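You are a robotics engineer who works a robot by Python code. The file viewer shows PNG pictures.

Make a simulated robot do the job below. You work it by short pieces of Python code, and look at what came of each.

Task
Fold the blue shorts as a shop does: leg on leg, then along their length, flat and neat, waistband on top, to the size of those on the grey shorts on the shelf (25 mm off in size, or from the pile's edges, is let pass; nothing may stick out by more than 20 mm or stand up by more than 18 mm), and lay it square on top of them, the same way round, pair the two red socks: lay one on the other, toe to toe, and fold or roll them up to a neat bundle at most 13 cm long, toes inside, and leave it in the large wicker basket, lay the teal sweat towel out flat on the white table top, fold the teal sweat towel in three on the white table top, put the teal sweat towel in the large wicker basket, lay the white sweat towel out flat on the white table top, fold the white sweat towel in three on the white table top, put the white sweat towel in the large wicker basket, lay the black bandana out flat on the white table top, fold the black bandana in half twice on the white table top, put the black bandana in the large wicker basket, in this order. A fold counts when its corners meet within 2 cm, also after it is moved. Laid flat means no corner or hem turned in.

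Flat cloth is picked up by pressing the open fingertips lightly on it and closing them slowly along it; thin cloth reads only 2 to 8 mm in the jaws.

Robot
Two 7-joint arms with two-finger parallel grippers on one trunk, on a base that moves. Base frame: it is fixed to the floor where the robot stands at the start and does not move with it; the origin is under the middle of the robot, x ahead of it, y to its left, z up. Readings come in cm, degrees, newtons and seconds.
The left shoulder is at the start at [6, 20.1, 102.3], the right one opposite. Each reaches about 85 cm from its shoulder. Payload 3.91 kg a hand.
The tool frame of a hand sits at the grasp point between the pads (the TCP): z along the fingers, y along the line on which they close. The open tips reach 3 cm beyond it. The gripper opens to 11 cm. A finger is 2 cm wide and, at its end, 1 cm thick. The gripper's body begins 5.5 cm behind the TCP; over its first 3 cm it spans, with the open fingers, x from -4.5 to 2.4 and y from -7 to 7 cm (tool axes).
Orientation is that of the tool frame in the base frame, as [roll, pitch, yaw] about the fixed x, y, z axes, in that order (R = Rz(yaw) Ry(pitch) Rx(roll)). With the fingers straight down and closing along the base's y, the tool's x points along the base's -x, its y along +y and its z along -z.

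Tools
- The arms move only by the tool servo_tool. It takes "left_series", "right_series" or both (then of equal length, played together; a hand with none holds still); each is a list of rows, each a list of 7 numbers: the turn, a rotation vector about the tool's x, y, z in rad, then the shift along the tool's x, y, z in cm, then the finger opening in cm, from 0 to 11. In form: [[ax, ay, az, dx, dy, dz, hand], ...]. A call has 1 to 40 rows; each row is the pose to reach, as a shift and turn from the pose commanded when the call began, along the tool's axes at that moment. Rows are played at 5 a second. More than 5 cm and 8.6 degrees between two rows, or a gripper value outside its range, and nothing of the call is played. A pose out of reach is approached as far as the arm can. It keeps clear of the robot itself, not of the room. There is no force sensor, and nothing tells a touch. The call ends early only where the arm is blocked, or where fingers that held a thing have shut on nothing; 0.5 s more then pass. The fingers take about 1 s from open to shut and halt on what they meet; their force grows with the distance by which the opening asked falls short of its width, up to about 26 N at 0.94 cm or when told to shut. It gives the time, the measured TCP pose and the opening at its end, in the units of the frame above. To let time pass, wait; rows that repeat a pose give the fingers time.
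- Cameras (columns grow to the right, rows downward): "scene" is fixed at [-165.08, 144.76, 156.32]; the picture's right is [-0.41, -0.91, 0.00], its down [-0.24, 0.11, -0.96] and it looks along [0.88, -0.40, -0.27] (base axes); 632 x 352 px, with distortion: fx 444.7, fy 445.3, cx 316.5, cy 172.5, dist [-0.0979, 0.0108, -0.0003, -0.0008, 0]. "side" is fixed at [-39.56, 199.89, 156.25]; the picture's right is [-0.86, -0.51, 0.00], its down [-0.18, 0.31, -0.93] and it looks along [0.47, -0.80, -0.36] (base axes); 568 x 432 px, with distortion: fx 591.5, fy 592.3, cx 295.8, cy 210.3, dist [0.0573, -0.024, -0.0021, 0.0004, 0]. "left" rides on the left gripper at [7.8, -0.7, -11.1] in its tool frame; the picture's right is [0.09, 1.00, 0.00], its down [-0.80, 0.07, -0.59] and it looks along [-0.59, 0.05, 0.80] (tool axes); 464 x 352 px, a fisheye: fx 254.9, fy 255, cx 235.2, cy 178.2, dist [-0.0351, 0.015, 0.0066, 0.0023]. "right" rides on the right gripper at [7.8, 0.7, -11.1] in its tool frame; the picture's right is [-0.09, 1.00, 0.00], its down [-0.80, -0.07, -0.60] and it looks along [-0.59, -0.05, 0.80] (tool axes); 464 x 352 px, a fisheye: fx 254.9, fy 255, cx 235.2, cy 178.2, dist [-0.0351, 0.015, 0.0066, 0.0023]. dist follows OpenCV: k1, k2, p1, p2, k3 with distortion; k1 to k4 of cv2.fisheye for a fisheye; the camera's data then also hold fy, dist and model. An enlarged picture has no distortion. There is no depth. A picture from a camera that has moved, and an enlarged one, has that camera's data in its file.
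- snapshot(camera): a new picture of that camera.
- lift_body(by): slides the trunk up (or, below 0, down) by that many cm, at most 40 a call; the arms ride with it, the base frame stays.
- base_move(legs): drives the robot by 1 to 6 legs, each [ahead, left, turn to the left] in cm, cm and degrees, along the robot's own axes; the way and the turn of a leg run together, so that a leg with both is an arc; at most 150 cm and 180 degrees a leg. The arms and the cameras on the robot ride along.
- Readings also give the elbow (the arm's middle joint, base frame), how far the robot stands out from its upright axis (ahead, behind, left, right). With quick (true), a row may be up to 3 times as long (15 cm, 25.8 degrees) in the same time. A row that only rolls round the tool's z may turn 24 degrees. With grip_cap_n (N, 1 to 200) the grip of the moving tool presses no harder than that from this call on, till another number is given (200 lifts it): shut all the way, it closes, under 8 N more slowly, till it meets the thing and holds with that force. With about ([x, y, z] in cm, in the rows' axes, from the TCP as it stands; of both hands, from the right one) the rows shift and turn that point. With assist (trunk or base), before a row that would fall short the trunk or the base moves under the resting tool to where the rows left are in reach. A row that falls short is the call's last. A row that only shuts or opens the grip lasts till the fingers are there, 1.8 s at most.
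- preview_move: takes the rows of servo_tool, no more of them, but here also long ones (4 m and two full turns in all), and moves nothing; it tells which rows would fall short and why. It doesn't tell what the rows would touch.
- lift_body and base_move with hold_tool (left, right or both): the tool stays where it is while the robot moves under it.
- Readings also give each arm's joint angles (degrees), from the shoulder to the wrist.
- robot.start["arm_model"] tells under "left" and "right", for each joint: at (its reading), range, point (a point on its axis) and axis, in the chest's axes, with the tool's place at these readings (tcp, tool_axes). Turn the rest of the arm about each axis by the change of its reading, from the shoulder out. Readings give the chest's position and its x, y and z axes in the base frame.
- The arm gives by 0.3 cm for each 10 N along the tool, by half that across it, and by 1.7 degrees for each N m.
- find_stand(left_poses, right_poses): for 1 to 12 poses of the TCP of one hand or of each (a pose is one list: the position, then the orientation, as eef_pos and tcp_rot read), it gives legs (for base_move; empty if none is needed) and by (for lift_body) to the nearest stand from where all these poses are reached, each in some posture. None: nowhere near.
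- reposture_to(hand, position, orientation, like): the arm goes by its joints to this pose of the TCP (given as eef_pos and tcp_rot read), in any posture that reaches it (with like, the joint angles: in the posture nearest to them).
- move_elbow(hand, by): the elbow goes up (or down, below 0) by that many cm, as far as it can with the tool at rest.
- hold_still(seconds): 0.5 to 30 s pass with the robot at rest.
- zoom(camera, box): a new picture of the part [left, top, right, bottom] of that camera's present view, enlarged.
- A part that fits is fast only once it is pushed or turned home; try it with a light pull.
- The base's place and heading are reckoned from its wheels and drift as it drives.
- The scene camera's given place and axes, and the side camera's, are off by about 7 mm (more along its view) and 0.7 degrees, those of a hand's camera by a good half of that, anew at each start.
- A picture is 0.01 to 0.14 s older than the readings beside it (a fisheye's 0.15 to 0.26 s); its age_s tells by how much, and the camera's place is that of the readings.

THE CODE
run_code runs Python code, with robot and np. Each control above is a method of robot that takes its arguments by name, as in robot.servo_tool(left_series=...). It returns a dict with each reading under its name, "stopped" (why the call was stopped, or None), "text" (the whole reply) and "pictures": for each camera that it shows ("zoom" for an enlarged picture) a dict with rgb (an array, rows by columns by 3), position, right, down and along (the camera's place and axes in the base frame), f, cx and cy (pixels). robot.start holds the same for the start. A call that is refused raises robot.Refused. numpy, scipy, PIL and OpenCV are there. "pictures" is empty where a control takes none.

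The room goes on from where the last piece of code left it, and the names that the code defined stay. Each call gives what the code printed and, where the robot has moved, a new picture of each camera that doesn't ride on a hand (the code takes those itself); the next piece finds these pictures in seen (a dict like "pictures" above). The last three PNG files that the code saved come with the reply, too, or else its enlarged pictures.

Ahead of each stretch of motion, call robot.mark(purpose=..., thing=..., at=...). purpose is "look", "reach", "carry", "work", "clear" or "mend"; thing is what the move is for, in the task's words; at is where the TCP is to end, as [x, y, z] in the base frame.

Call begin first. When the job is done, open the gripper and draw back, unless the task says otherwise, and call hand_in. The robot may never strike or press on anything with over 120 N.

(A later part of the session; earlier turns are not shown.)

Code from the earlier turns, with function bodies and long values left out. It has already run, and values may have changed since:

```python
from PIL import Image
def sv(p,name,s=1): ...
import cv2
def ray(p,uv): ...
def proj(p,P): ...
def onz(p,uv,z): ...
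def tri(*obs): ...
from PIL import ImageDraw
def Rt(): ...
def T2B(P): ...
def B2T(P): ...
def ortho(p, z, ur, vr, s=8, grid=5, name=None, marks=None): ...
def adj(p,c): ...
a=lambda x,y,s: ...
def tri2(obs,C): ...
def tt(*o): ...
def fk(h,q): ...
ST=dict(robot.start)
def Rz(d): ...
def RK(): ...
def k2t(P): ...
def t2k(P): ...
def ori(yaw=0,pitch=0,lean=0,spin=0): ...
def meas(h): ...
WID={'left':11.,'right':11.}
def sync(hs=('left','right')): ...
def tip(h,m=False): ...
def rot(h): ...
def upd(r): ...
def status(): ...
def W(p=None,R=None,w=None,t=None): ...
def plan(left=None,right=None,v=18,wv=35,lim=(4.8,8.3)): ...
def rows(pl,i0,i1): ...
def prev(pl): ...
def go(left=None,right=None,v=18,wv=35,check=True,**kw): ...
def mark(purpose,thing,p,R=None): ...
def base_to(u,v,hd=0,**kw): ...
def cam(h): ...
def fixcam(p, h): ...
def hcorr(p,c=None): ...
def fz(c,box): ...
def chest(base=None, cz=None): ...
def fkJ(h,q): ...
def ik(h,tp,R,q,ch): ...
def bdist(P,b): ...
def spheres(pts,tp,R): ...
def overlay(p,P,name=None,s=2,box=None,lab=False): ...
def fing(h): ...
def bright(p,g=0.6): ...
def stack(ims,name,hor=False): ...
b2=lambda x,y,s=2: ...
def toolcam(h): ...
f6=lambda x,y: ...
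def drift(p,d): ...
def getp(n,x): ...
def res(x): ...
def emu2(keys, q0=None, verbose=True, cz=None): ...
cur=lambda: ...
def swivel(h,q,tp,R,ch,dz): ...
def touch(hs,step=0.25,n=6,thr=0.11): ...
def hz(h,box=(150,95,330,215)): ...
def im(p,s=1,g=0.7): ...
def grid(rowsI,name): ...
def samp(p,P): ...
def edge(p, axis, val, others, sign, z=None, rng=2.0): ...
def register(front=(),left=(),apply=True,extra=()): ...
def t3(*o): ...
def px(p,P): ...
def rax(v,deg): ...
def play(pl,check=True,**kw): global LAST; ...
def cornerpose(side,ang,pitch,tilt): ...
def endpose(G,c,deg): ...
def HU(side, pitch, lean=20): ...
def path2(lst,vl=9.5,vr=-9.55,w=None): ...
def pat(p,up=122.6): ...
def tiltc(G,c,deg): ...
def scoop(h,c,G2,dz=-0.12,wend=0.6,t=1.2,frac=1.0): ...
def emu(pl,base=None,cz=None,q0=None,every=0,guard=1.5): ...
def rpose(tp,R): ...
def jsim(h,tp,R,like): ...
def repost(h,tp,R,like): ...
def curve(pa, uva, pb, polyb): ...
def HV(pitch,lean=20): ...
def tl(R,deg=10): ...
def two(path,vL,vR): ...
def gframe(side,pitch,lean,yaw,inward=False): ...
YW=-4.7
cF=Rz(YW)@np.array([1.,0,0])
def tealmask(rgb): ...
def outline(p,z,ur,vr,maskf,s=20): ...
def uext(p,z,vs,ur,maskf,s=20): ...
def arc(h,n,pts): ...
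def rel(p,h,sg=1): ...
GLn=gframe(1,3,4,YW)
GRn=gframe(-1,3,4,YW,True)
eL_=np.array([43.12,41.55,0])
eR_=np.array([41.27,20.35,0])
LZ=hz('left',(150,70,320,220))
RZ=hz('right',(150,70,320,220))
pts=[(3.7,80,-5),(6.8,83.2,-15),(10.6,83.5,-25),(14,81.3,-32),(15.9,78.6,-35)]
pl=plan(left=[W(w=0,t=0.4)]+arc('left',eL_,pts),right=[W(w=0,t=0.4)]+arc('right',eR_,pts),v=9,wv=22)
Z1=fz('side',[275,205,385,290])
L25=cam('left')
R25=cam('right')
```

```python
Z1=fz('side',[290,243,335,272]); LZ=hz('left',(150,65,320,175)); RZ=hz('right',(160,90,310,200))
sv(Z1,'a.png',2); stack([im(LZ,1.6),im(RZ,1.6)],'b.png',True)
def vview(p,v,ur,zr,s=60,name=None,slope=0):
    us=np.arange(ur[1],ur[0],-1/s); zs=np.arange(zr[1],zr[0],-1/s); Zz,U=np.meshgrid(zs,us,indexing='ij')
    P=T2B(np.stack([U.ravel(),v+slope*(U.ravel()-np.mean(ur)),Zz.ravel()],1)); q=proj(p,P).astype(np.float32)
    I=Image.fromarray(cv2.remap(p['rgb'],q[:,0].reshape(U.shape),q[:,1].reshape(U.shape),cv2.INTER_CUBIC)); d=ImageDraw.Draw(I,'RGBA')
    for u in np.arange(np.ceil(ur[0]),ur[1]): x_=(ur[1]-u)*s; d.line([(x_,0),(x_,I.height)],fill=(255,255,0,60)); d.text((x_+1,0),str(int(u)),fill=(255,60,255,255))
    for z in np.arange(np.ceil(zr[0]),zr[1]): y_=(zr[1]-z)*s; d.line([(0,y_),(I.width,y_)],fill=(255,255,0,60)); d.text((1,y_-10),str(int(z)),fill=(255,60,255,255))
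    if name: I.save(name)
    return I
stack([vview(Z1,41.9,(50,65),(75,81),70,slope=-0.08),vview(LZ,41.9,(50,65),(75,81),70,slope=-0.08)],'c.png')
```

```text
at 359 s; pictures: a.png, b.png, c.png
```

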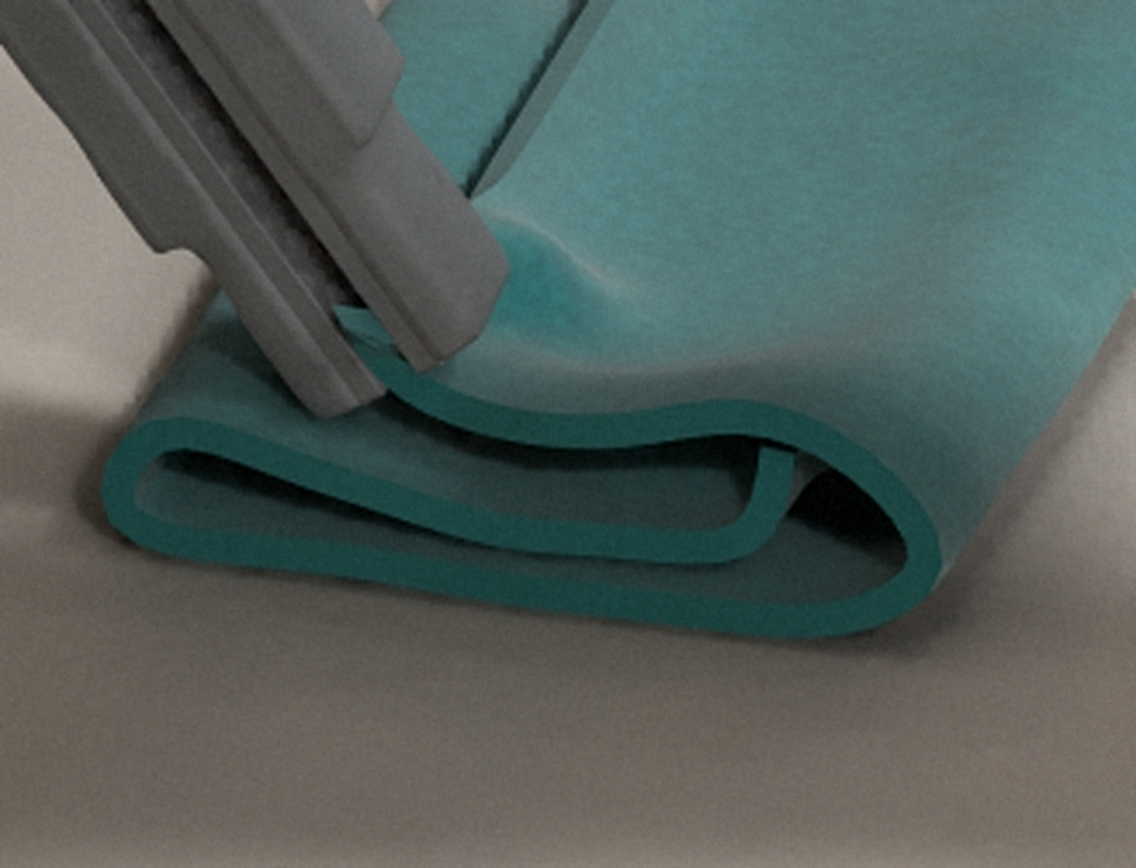

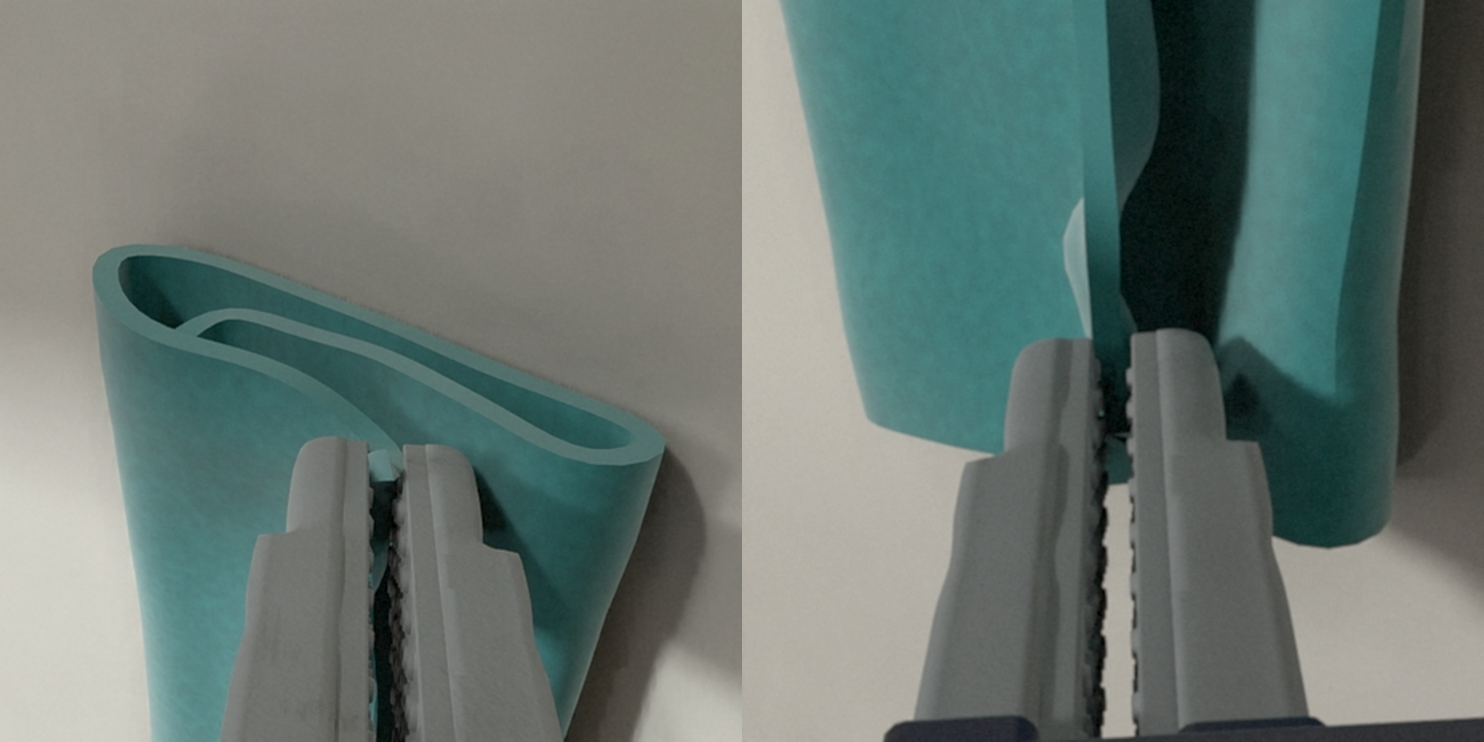

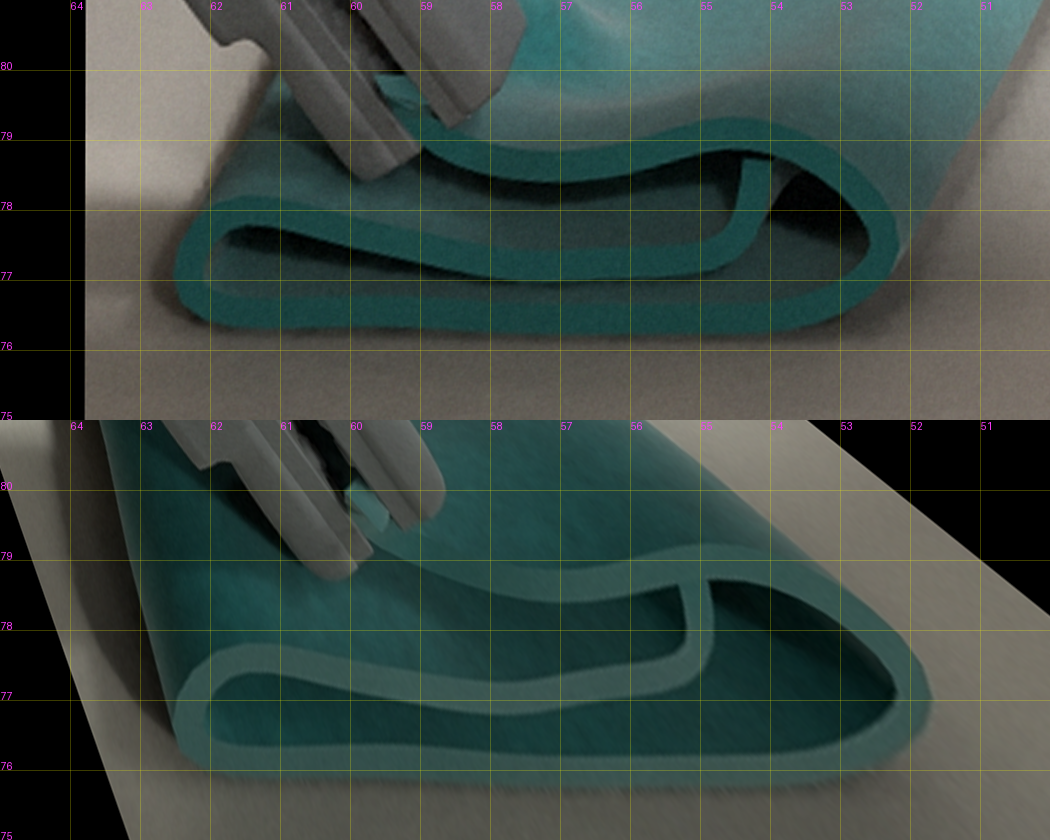

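```python
def arcs(ptsL,ptsR,ts=None):
    l=arc('left',eL_,ptsL); r=arc('right',eR_,ptsR)
    if ts:
        for x_,t_ in zip(l,ts): x_['t']=t_
    return dict(left=l,right=r)
ptsL=[(13.0,78.3,-30),(11.0,77.75,-25),(9.9,77.25,-22),(9.8,77.15,-22),(8.5,80.5,-20)]
ptsR=[(13.0,78.6,-30),(11.0,78.3,-25),(9.9,78.1,-22),(9.8,78.1,-22),(8.5,80.5,-20)]
pl=plan(**arcs(ptsL,ptsR,[0.6,0.6,0.6,1.4,0.7]),v=7,wv=22); emu(pl,guard=1.0)
mark('mend','teal sweat towel',eL_+9.8*cF+[0,0,77.15],gframe(1,-22,4,YW))
play(pl); status()
Z1=fz('side',[295,238,345,272]); LZ=hz('left',(150,65,320,175))
sv(Z1,'a.png',2); stack([vview(Z1,42.1,(47,64),(75,83),60,slope=-0.08)],'c.png')
```

```text
left rows 22 q [ 17.  58.  37.  86. -44.  76. -54.] elbow [ 40.  62. 117.] wrist [ 60.  42. 103.] err 0.05 {'shelf': 6.8, 'table': 6.2}
right rows 22 q [-21.  53. -13.  89.   1.  61. 108.] elbow [ 37.  10. 125.] wrist [ 58.  17. 103.] err 0.05 {'shelf': 5.9, 'table': 6.1}
arm-arm 8.8
t 363.5 base [ 6.17 28.55] -0.95 chest z 102.52
  left tip [51.53 40.86 80.43] dev [-0.06  0.   -0.07] 0.44 w 0.37 elbow [ 40.2   62.13 116.3 ] q [17.3, 58.2, 38.1, 86.4, -44.0, 77.0, -53.1]
  right tip [49.72 19.64 80.52] dev [-0.02 -0.01  0.02] 0.31 w 0.38 elbow [ 37.16   9.34 125.  ] q [-20.1, 52.7, -12.5, 88.8, 0.1, 61.6, 108.5]
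at 364 s; pictures: scene, side, a.png, c.png
```

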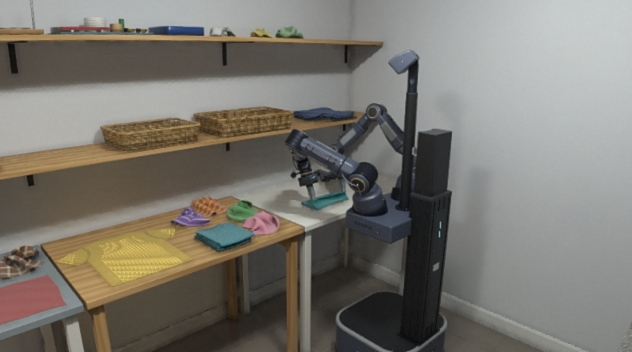

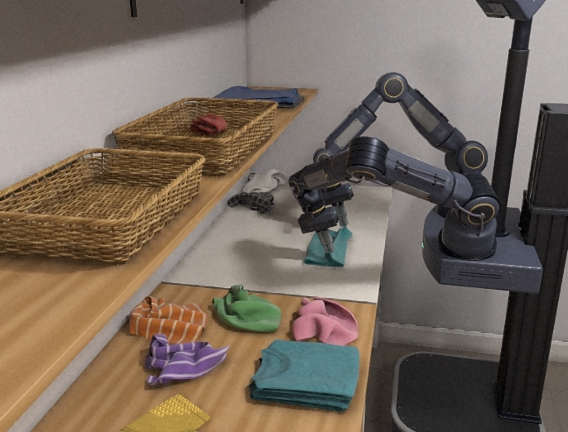

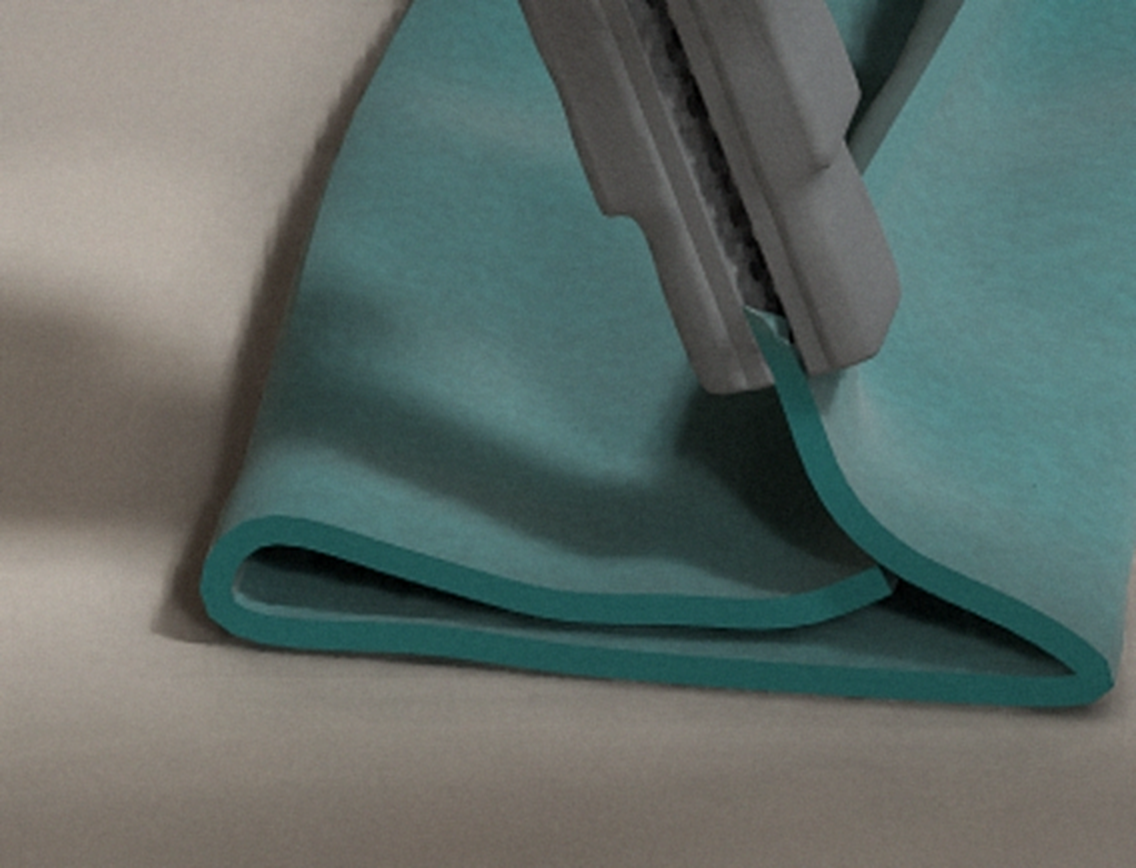

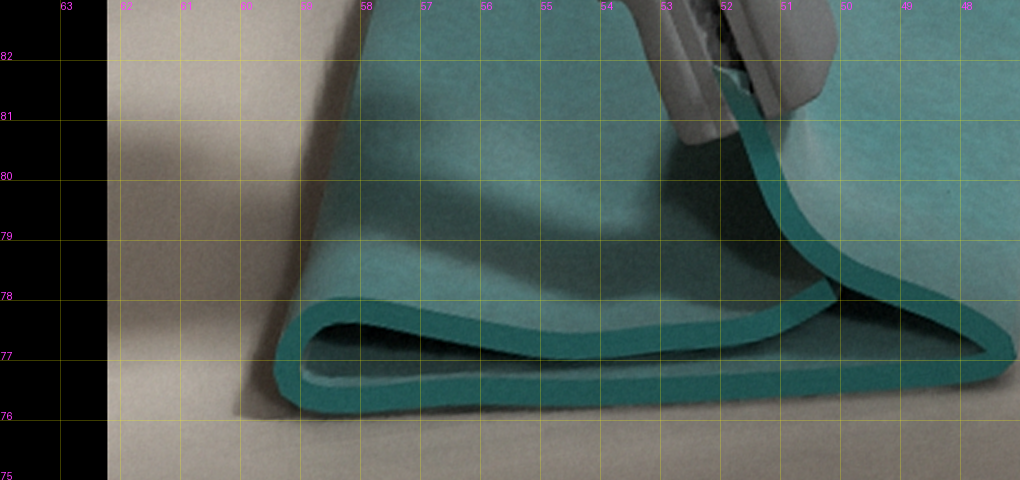

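```python
Z1=fz('side',[285,210,375,280]); L25=cam('left'); R25=cam('right')
sv(Z1,'a.png',2); stack([im(L25,1.5),im(R25,1.5)],'b.png',True)
stack([ortho(p,77,(42,66),(14,46),18,2) for p in (L25,R25,Z1)],'c.png',True)
```

```text
at 364 s; pictures: a.png, b.png, c.png
```

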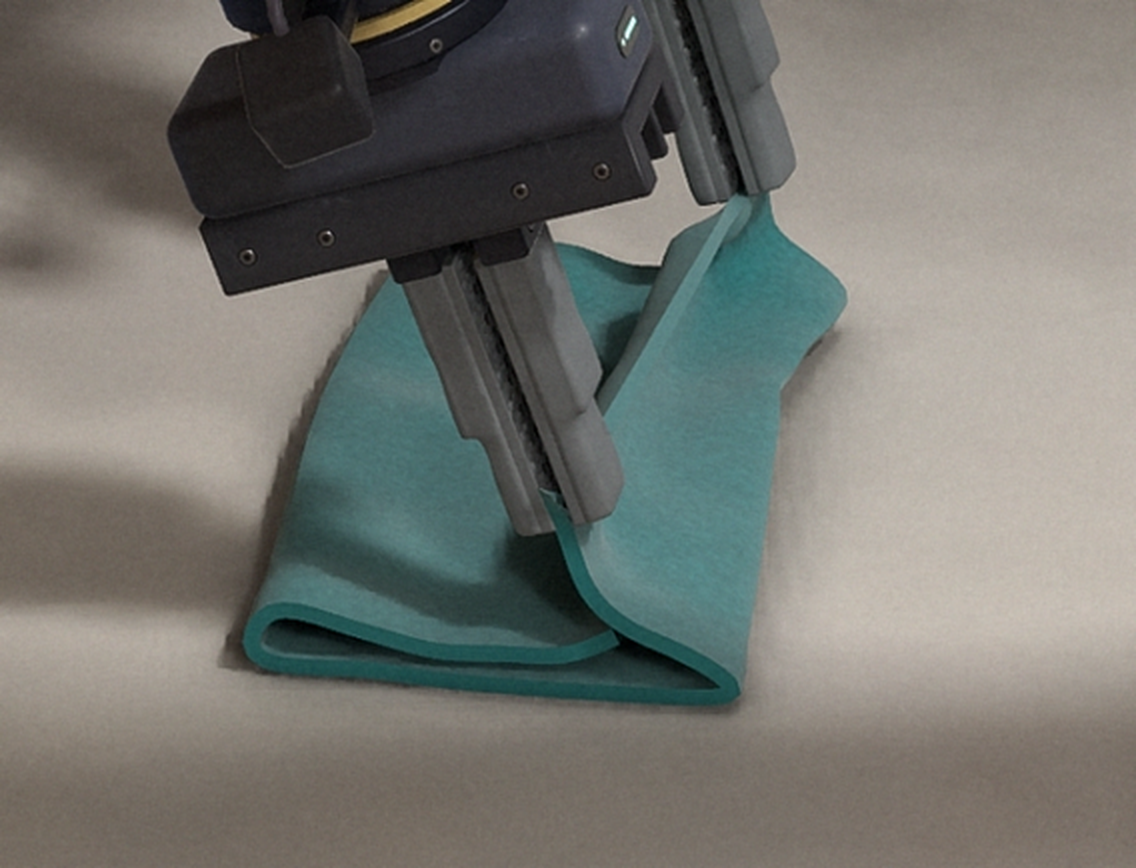

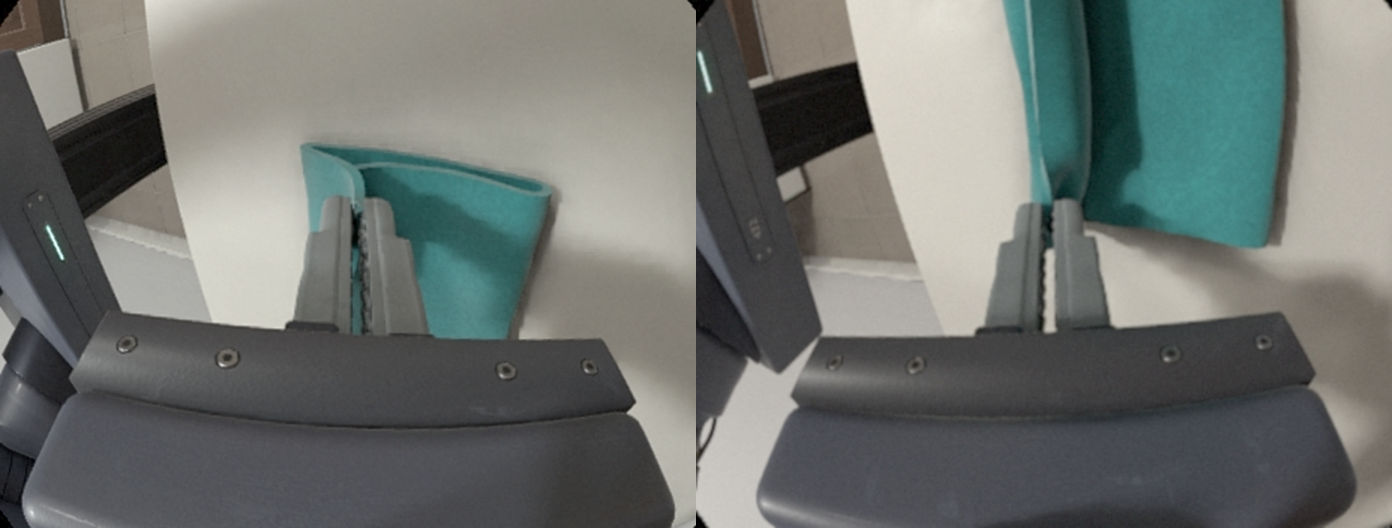

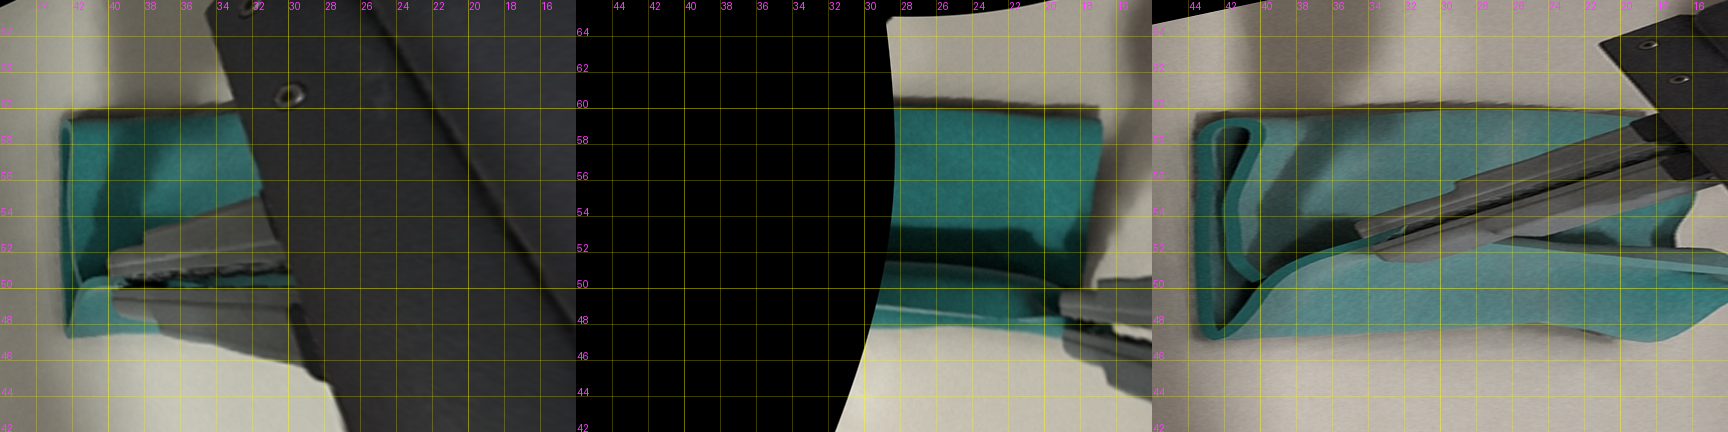

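```python
YW=0.0; cF=np.array([1.,0,0])
G=lambda h,p: gframe(1 if h=='left' else -1,p,4,YW,h=='right')
pl=plan(left=[W([50.3,40.9,83],G('left',-12)),W([51.5,40.85,84.2],G('left',-15)),W([54.5,40.8,83],G('left',-25))],
        right=[W([49.2,19.6,82.5],G('right',-12)),W([50.5,19.55,83.2],G('right',-15)),W([53.2,19.5,82.2],G('right',-25))],v=6,wv=20); emu(pl,guard=1.5)
mark('work','teal sweat towel',[57.6,40.8,79],G('left',-35))
play(pl); status()
Z1=fz('side',[295,228,355,272]); L25=cam('left'); R25=cam('right')
sv(Z1,'a.png',2); stack([im(L25,1.5),im(R25,1.5)],'b.png',True); stack([vview(Z1,42.4,(46,63),(75,85),60)],'c.png')
```

```text
left rows 9 q [ 15.  61.  38.  74. -40.  87. -54.] elbow [ 42.  61. 115.] wrist [ 64.  42. 104.] err 0.05 {'shelf': 3.4, 'bfront': 5.9, 'bright': 6.1}
right rows 9 q [-18.  58. -11.  74.  -1.  76. 104.] elbow [ 39.  10. 122.] wrist [ 63.  18. 103.] err 0.04 {'shelf': 4.5}
arm-arm 8.9
t 366.2 base [ 6.17 28.55] -0.95 chest z 102.58
  left tip [54.44 40.82 82.94] dev [-0.06  0.02 -0.06] 0.21 w 0.37 elbow [ 41.31  60.84 115.3 ] q [15.2, 61.1, 38.7, 74.2, -40.1, 86.9, -54.0]
  right tip [53.14 19.52 82.17] dev [-0.06  0.02 -0.03] 0.5 w 0.37 elbow [ 39.13   9.97 122.6 ] q [-18.3, 57.9, -11.7, 74.7, -0.5, 75.1, 103.9]
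at 366 s; pictures: scene, side, a.png, b.png, c.png
```

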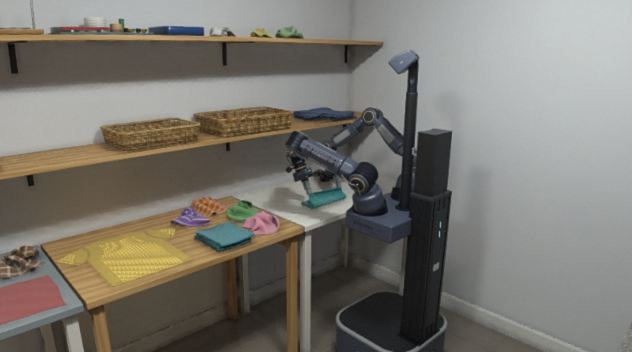

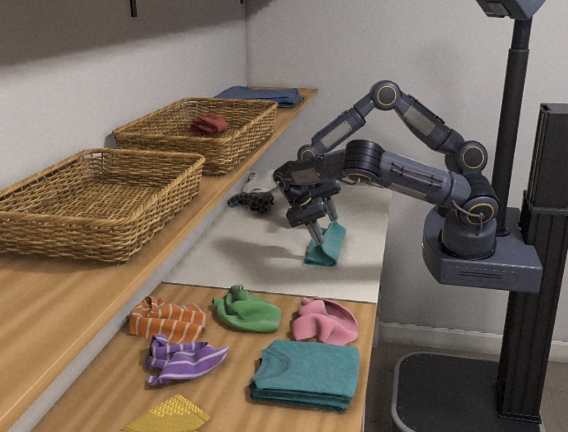

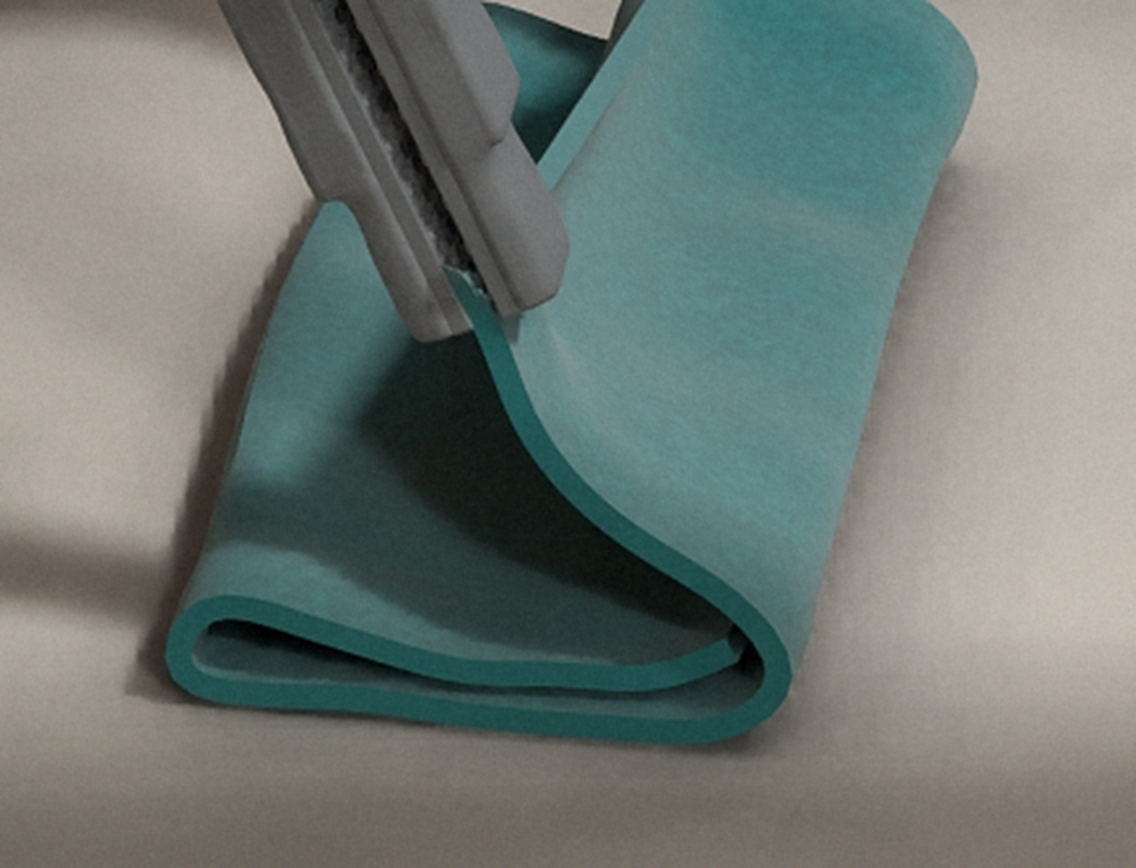

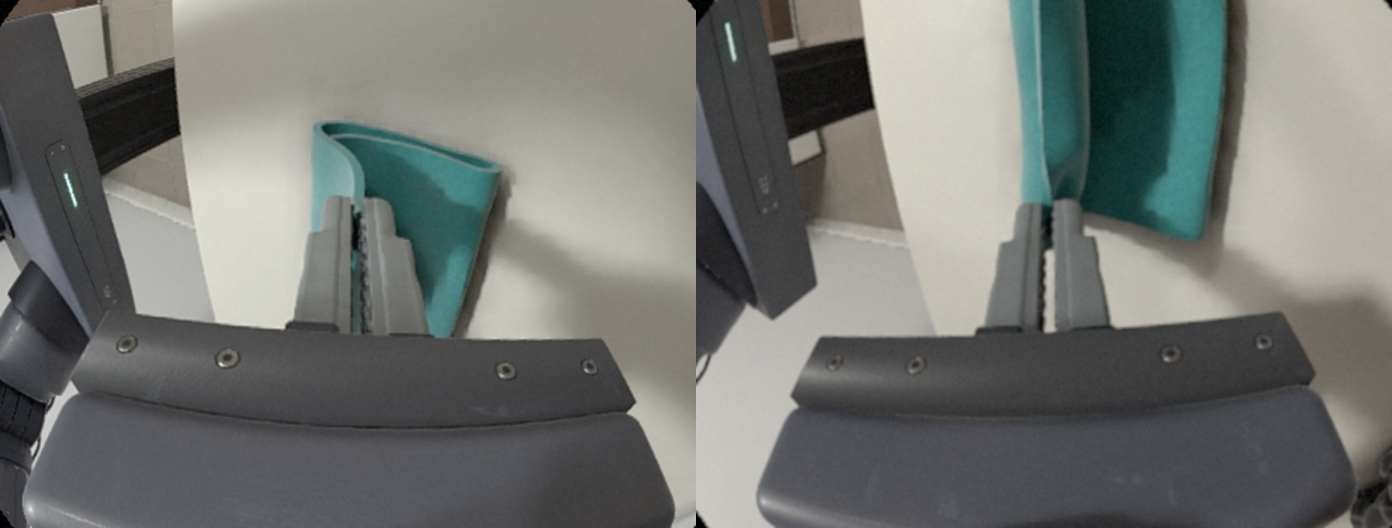

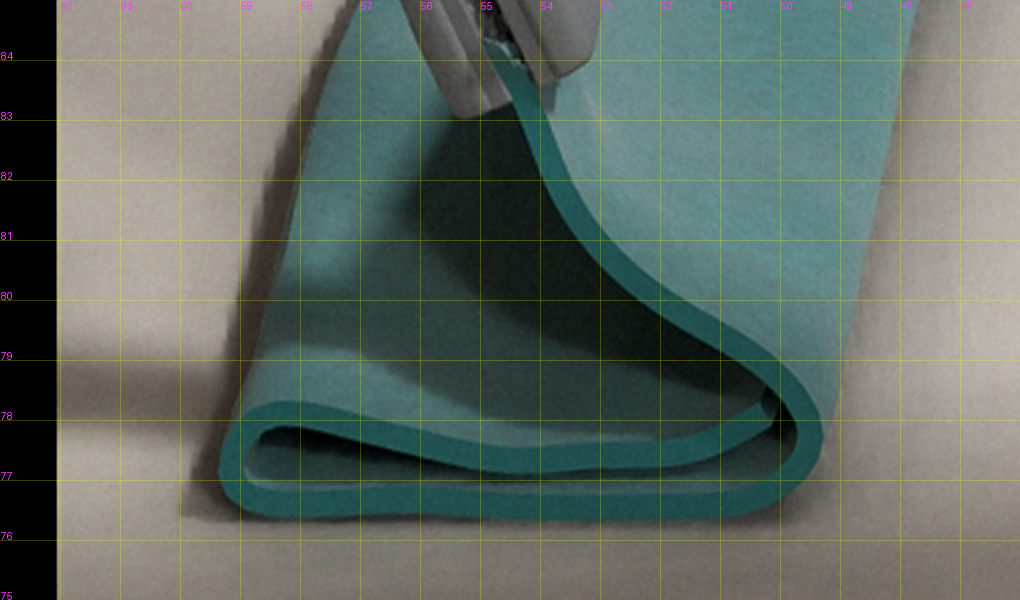

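```python
pl=plan(left=[W([56.3,40.8,81.2],G('left',-32)),W([57.25,40.8,78.7],G('left',-36))],
        right=[W([55.0,19.4,80.7],G('right',-32)),W([55.95,19.4,78.6],G('right',-36))],v=5,wv=20); emu(pl,guard=1.5)
play(pl); status()
Z1=fz('side',[295,228,355,272]); L25=cam('left'); R25=cam('right')
sv(Z1,'a.png',2); stack([im(L25,1.5),im(R25,1.5)],'b.png',True); stack([vview(Z1,42.6,(46,63),(75,82),60)],'c.png')
```

```text
left rows 8 q [ 11.  76.  35.  50. -39. 101. -62.] elbow [ 45.  56. 108.] wrist [71. 42. 98.] err 0.04 {'shelf': 3.7, 'table': 6.1, 'bfront': 6.2, 'bright': 6.8}
right rows 8 q [-13.  74. -11.  51.   1.  93. 103.] elbow [ 44.  11. 114.] wrist [70. 18. 98.] err 0.05 {'shelf': 4.3, 'table': 5.9}
arm-arm 8.9
t 368.6 base [ 6.17 28.55] -0.95 chest z 102.58
  left tip [57.25 40.85 78.69] dev [-0.    0.05 -0.01] 0.07 w 0.37 elbow [ 44.86  56.46 108.31] q [10.8, 75.8, 34.9, 51.0, -38.6, 100.5, -62.0]
  right tip [55.91 19.42 78.61] dev [-0.04  0.02  0.01] 0.17 w 0.37 elbow [ 43.55  11.15 114.1 ] q [-12.9, 73.6, -11.0, 51.9, 1.5, 92.5, 102.5]
at 369 s; pictures: scene, side, a.png, b.png, c.png
```

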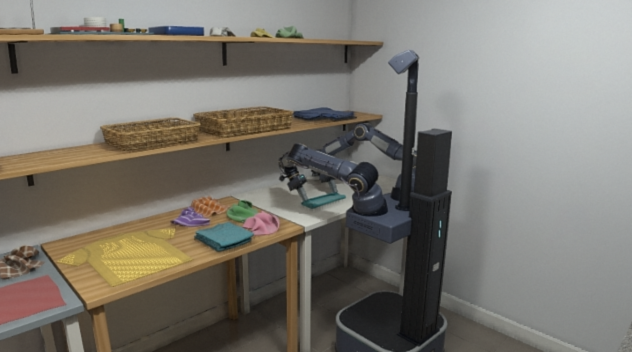

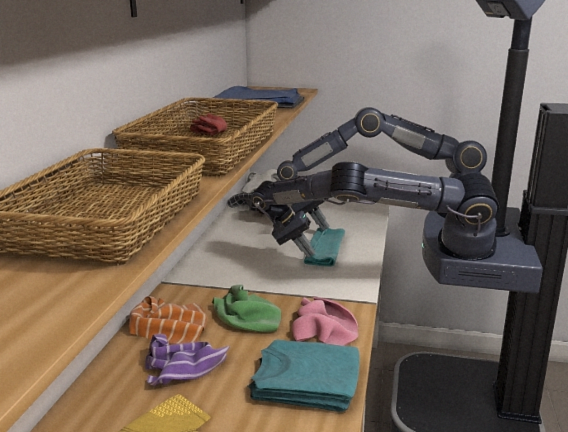

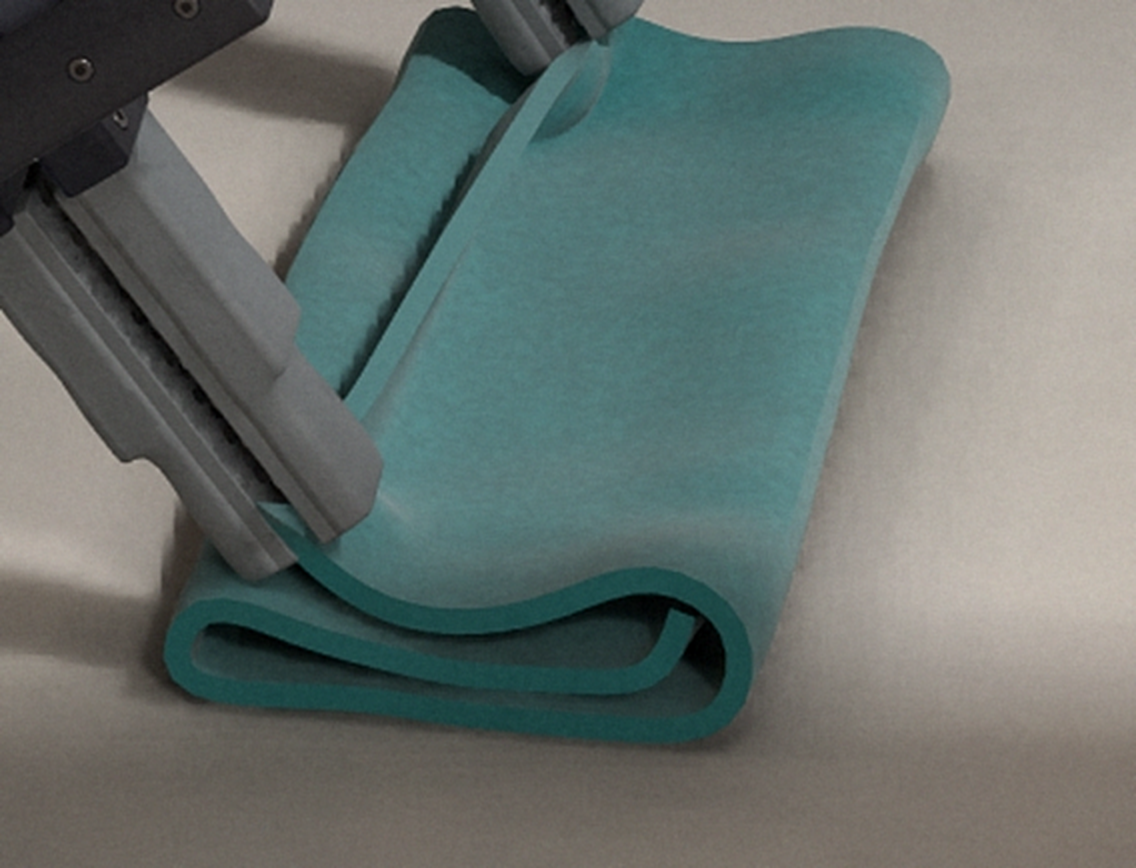

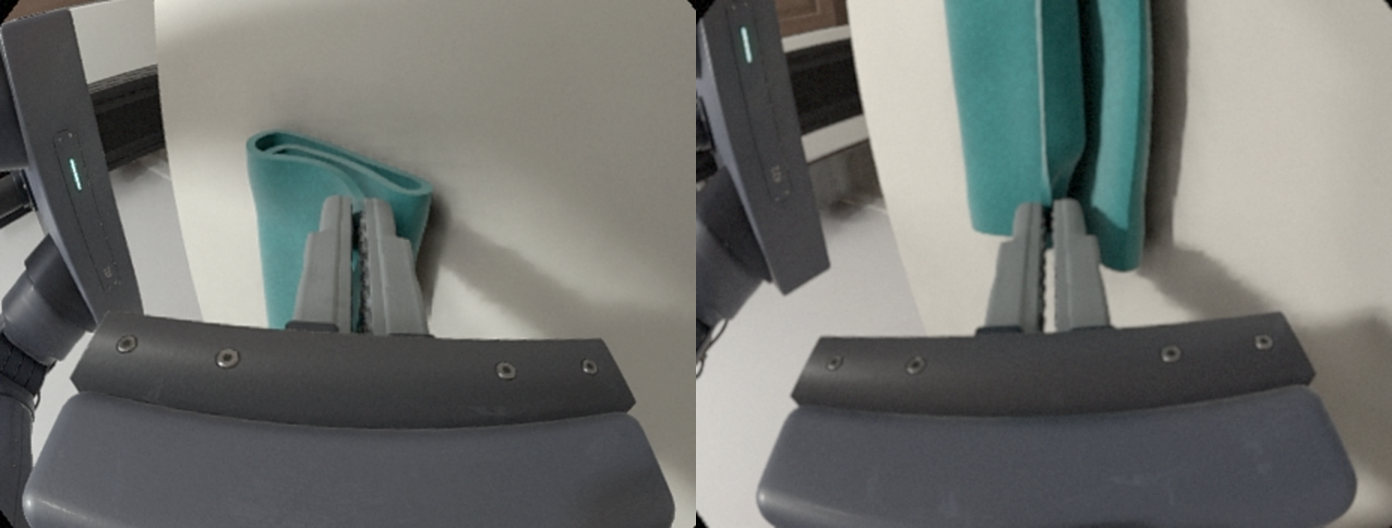

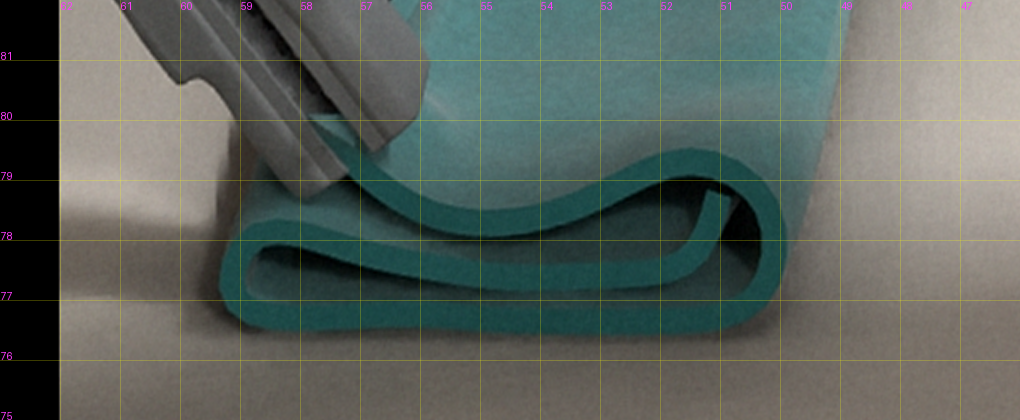

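```python
pl=plan(left=[W([58.2,40.8,79.1],G('left',-20),2.8,0.9),W([60.6,40.8,78.4],G('left',-5),3.0,0.8),W([59.5,40.6,82],G('left',0),4,0.7)],
        right=[W([56.9,19.3,79.2],G('right',-20),2.8,0.9),W([60.6,19.2,78.5],G('right',-5),3.0,0.8),W([59.5,19.4,82],G('right',0),4,0.7)],v=8,wv=25); emu(pl,guard=1.5)
mark('clear','teal sweat towel',[59.5,40.6,82],G('left',0))
play(pl); status()
Z1=fz('side',[295,222,360,272]); L25=cam('left'); R25=cam('right')
sv(Z1,'a.png',2); stack([im(L25,1.5),im(R25,1.5)],'b.png',True); stack([vview(Z1,42.3,(46,63),(75,82),50),stack([ortho(p,78,(46,64),(14,46),13,2) for p in (L25,R25)],'t.png',True) or Image.open('t.png')],'c.png')
```

```text
left rows 14 q [ 16.  54.  36.  87. -53.  62. -48.] elbow [ 39.  62. 119.] wrist [ 59.  42. 105.] err 0.05 {'shelf': 5.2, 'table': 6.4, 'bfront': 7.3, 'bright': 7.5}
right rows 14 q [-23.  52. -15.  84.  -5.  49. 105.] elbow [ 37.  10. 125.] wrist [ 60.  18. 105.] err 0.05 {'shelf': 5.1, 'table': 6.2}
arm-arm 8.8
t 371.8 base [ 6.17 28.55] -0.95 chest z 102.54
  left tip [59.43 40.66 82.09] dev [-0.07  0.06  0.09] 0.2 w 3.86 elbow [ 38.89  61.78 119.  ] q [15.8, 53.3, 36.6, 87.0, -52.4, 62.0, -47.7]
  right tip [59.43 19.44 82.01] dev [-0.07  0.04  0.01] 0.15 w 4.02 elbow [ 36.39  10.39 125.7 ] q [-23.1, 52.0, -15.9, 84.0, -4.3, 48.6, 104.8]
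at 372 s; pictures: scene, side, b.png, t.png, c.png
```

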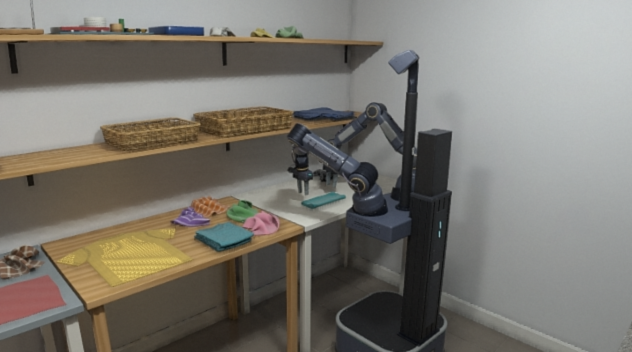

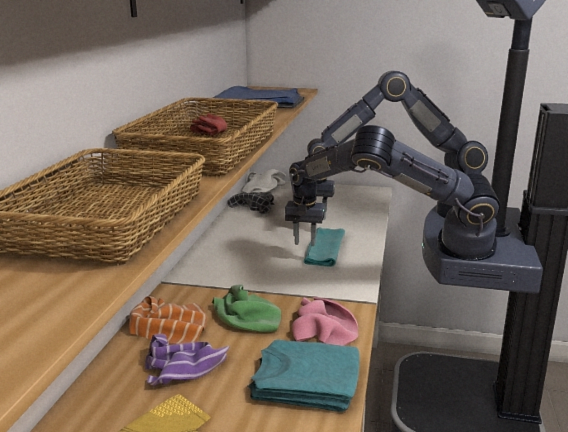

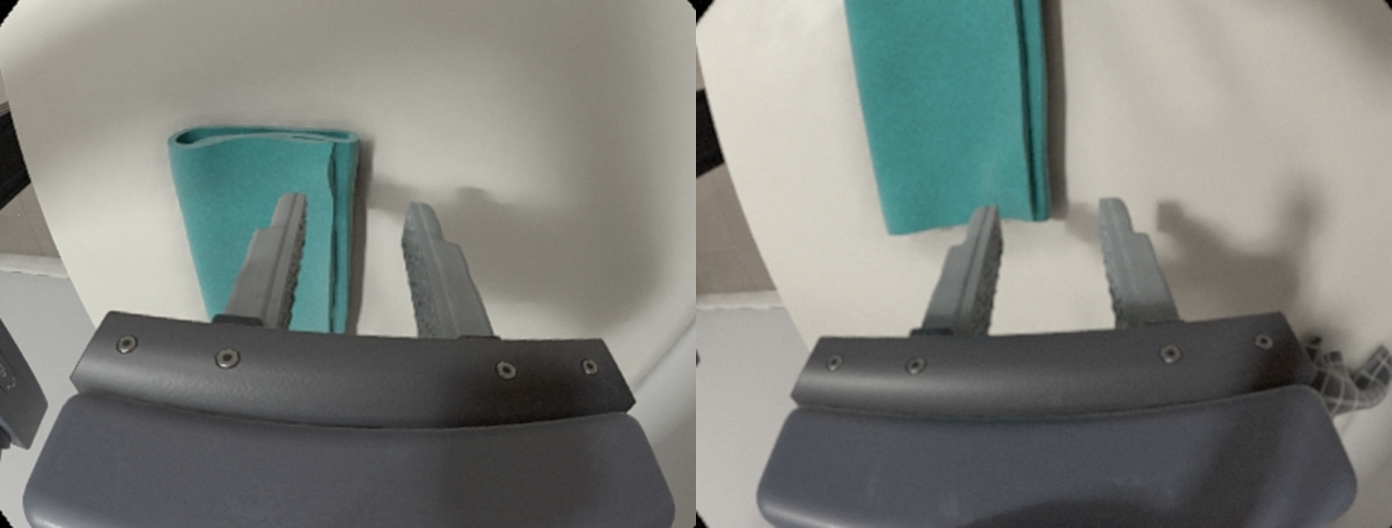

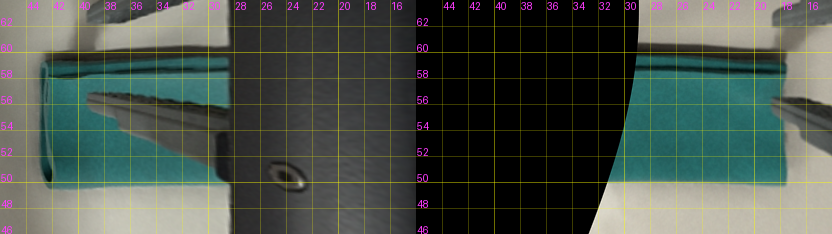

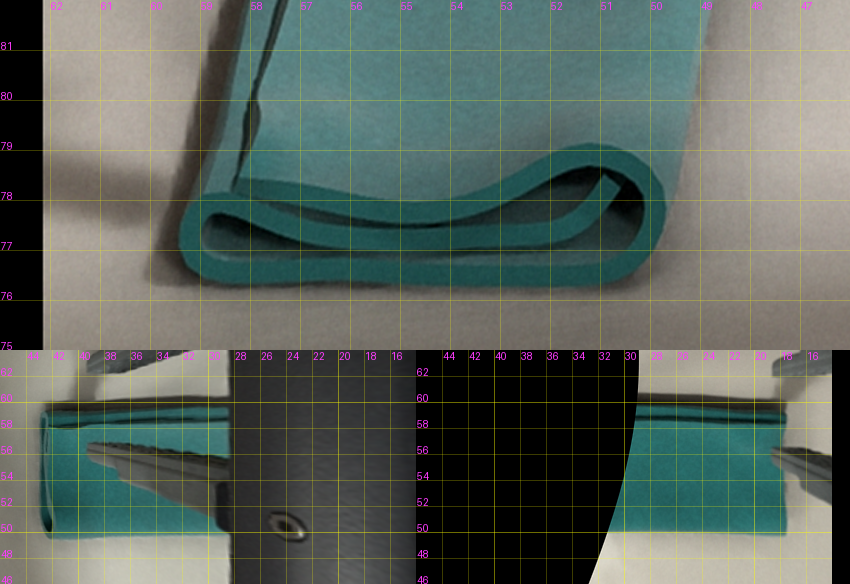

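```python
GLp=gframe(1,0,0,0); GRp=gframe(-1,0,2,0,True)
pl=plan(left=[W([54.7,41.0,80.2],GLp,6.0,0.8),W([54.7,41.0,77.35],t=0.8),W(t=0.9),W([55.5,40.6,81.5],None,None,0.7)],
        right=[W([54.7,19.2,80.2],GRp,6.0,0.8),W([54.7,19.2,77.35],t=0.8),W(t=0.9),W([55.5,19.6,81.5],None,None,0.7)],v=8,wv=25); emu(pl,guard=1.5)
mark('work','teal sweat towel',[54.7,41.0,77.35],GLp)
play(pl); status()
Z1=fz('side',[295,222,360,272]); L25=cam('left'); R25=cam('right')
stack([im(L25,1.5),im(R25,1.5)],'a.png',True); stack([ortho(p,77.6,(46,64),(14,46),24,2) for p in (L25,R25)],'b.png',True); stack([vview(Z1,42.3,(46,63),(75,82),50),im(Z1,1.5)],'c.png')
```

```text
left rows 18 q [ 14.  50.  34.  96. -55.  60. -40.] elbow [ 38.  61. 121.] wrist [ 55.  41. 105.] err 0.04 {'shelf': 5.7, 'bfront': 7.8}
right rows 18 q [-27.  49. -18.  93.  -6.  44. 108.] elbow [ 35.  11. 127.] wrist [ 55.  19. 105.] err 0.03 {'shelf': 5.7}
arm-arm 6.9
t 375.8 base [ 6.17 28.55] -0.95 chest z 102.54
  left tip [55.4  40.63 81.52] dev [-0.1   0.03  0.02] 0.11 w 5.96 elbow [ 37.93  61.51 120.7 ] q [14.4, 50.2, 35.4, 96.4, -56.3, 60.0, -39.4]
  right tip [55.46 19.56 81.52] dev [-0.04 -0.04  0.02] 0.21 w 6.04 elbow [ 34.68  10.95 127.3 ] q [-26.9, 49.0, -17.4, 93.3, -6.1, 43.8, 108.4]
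at 376 s; pictures: scene, side, a.png, b.png, c.png
```

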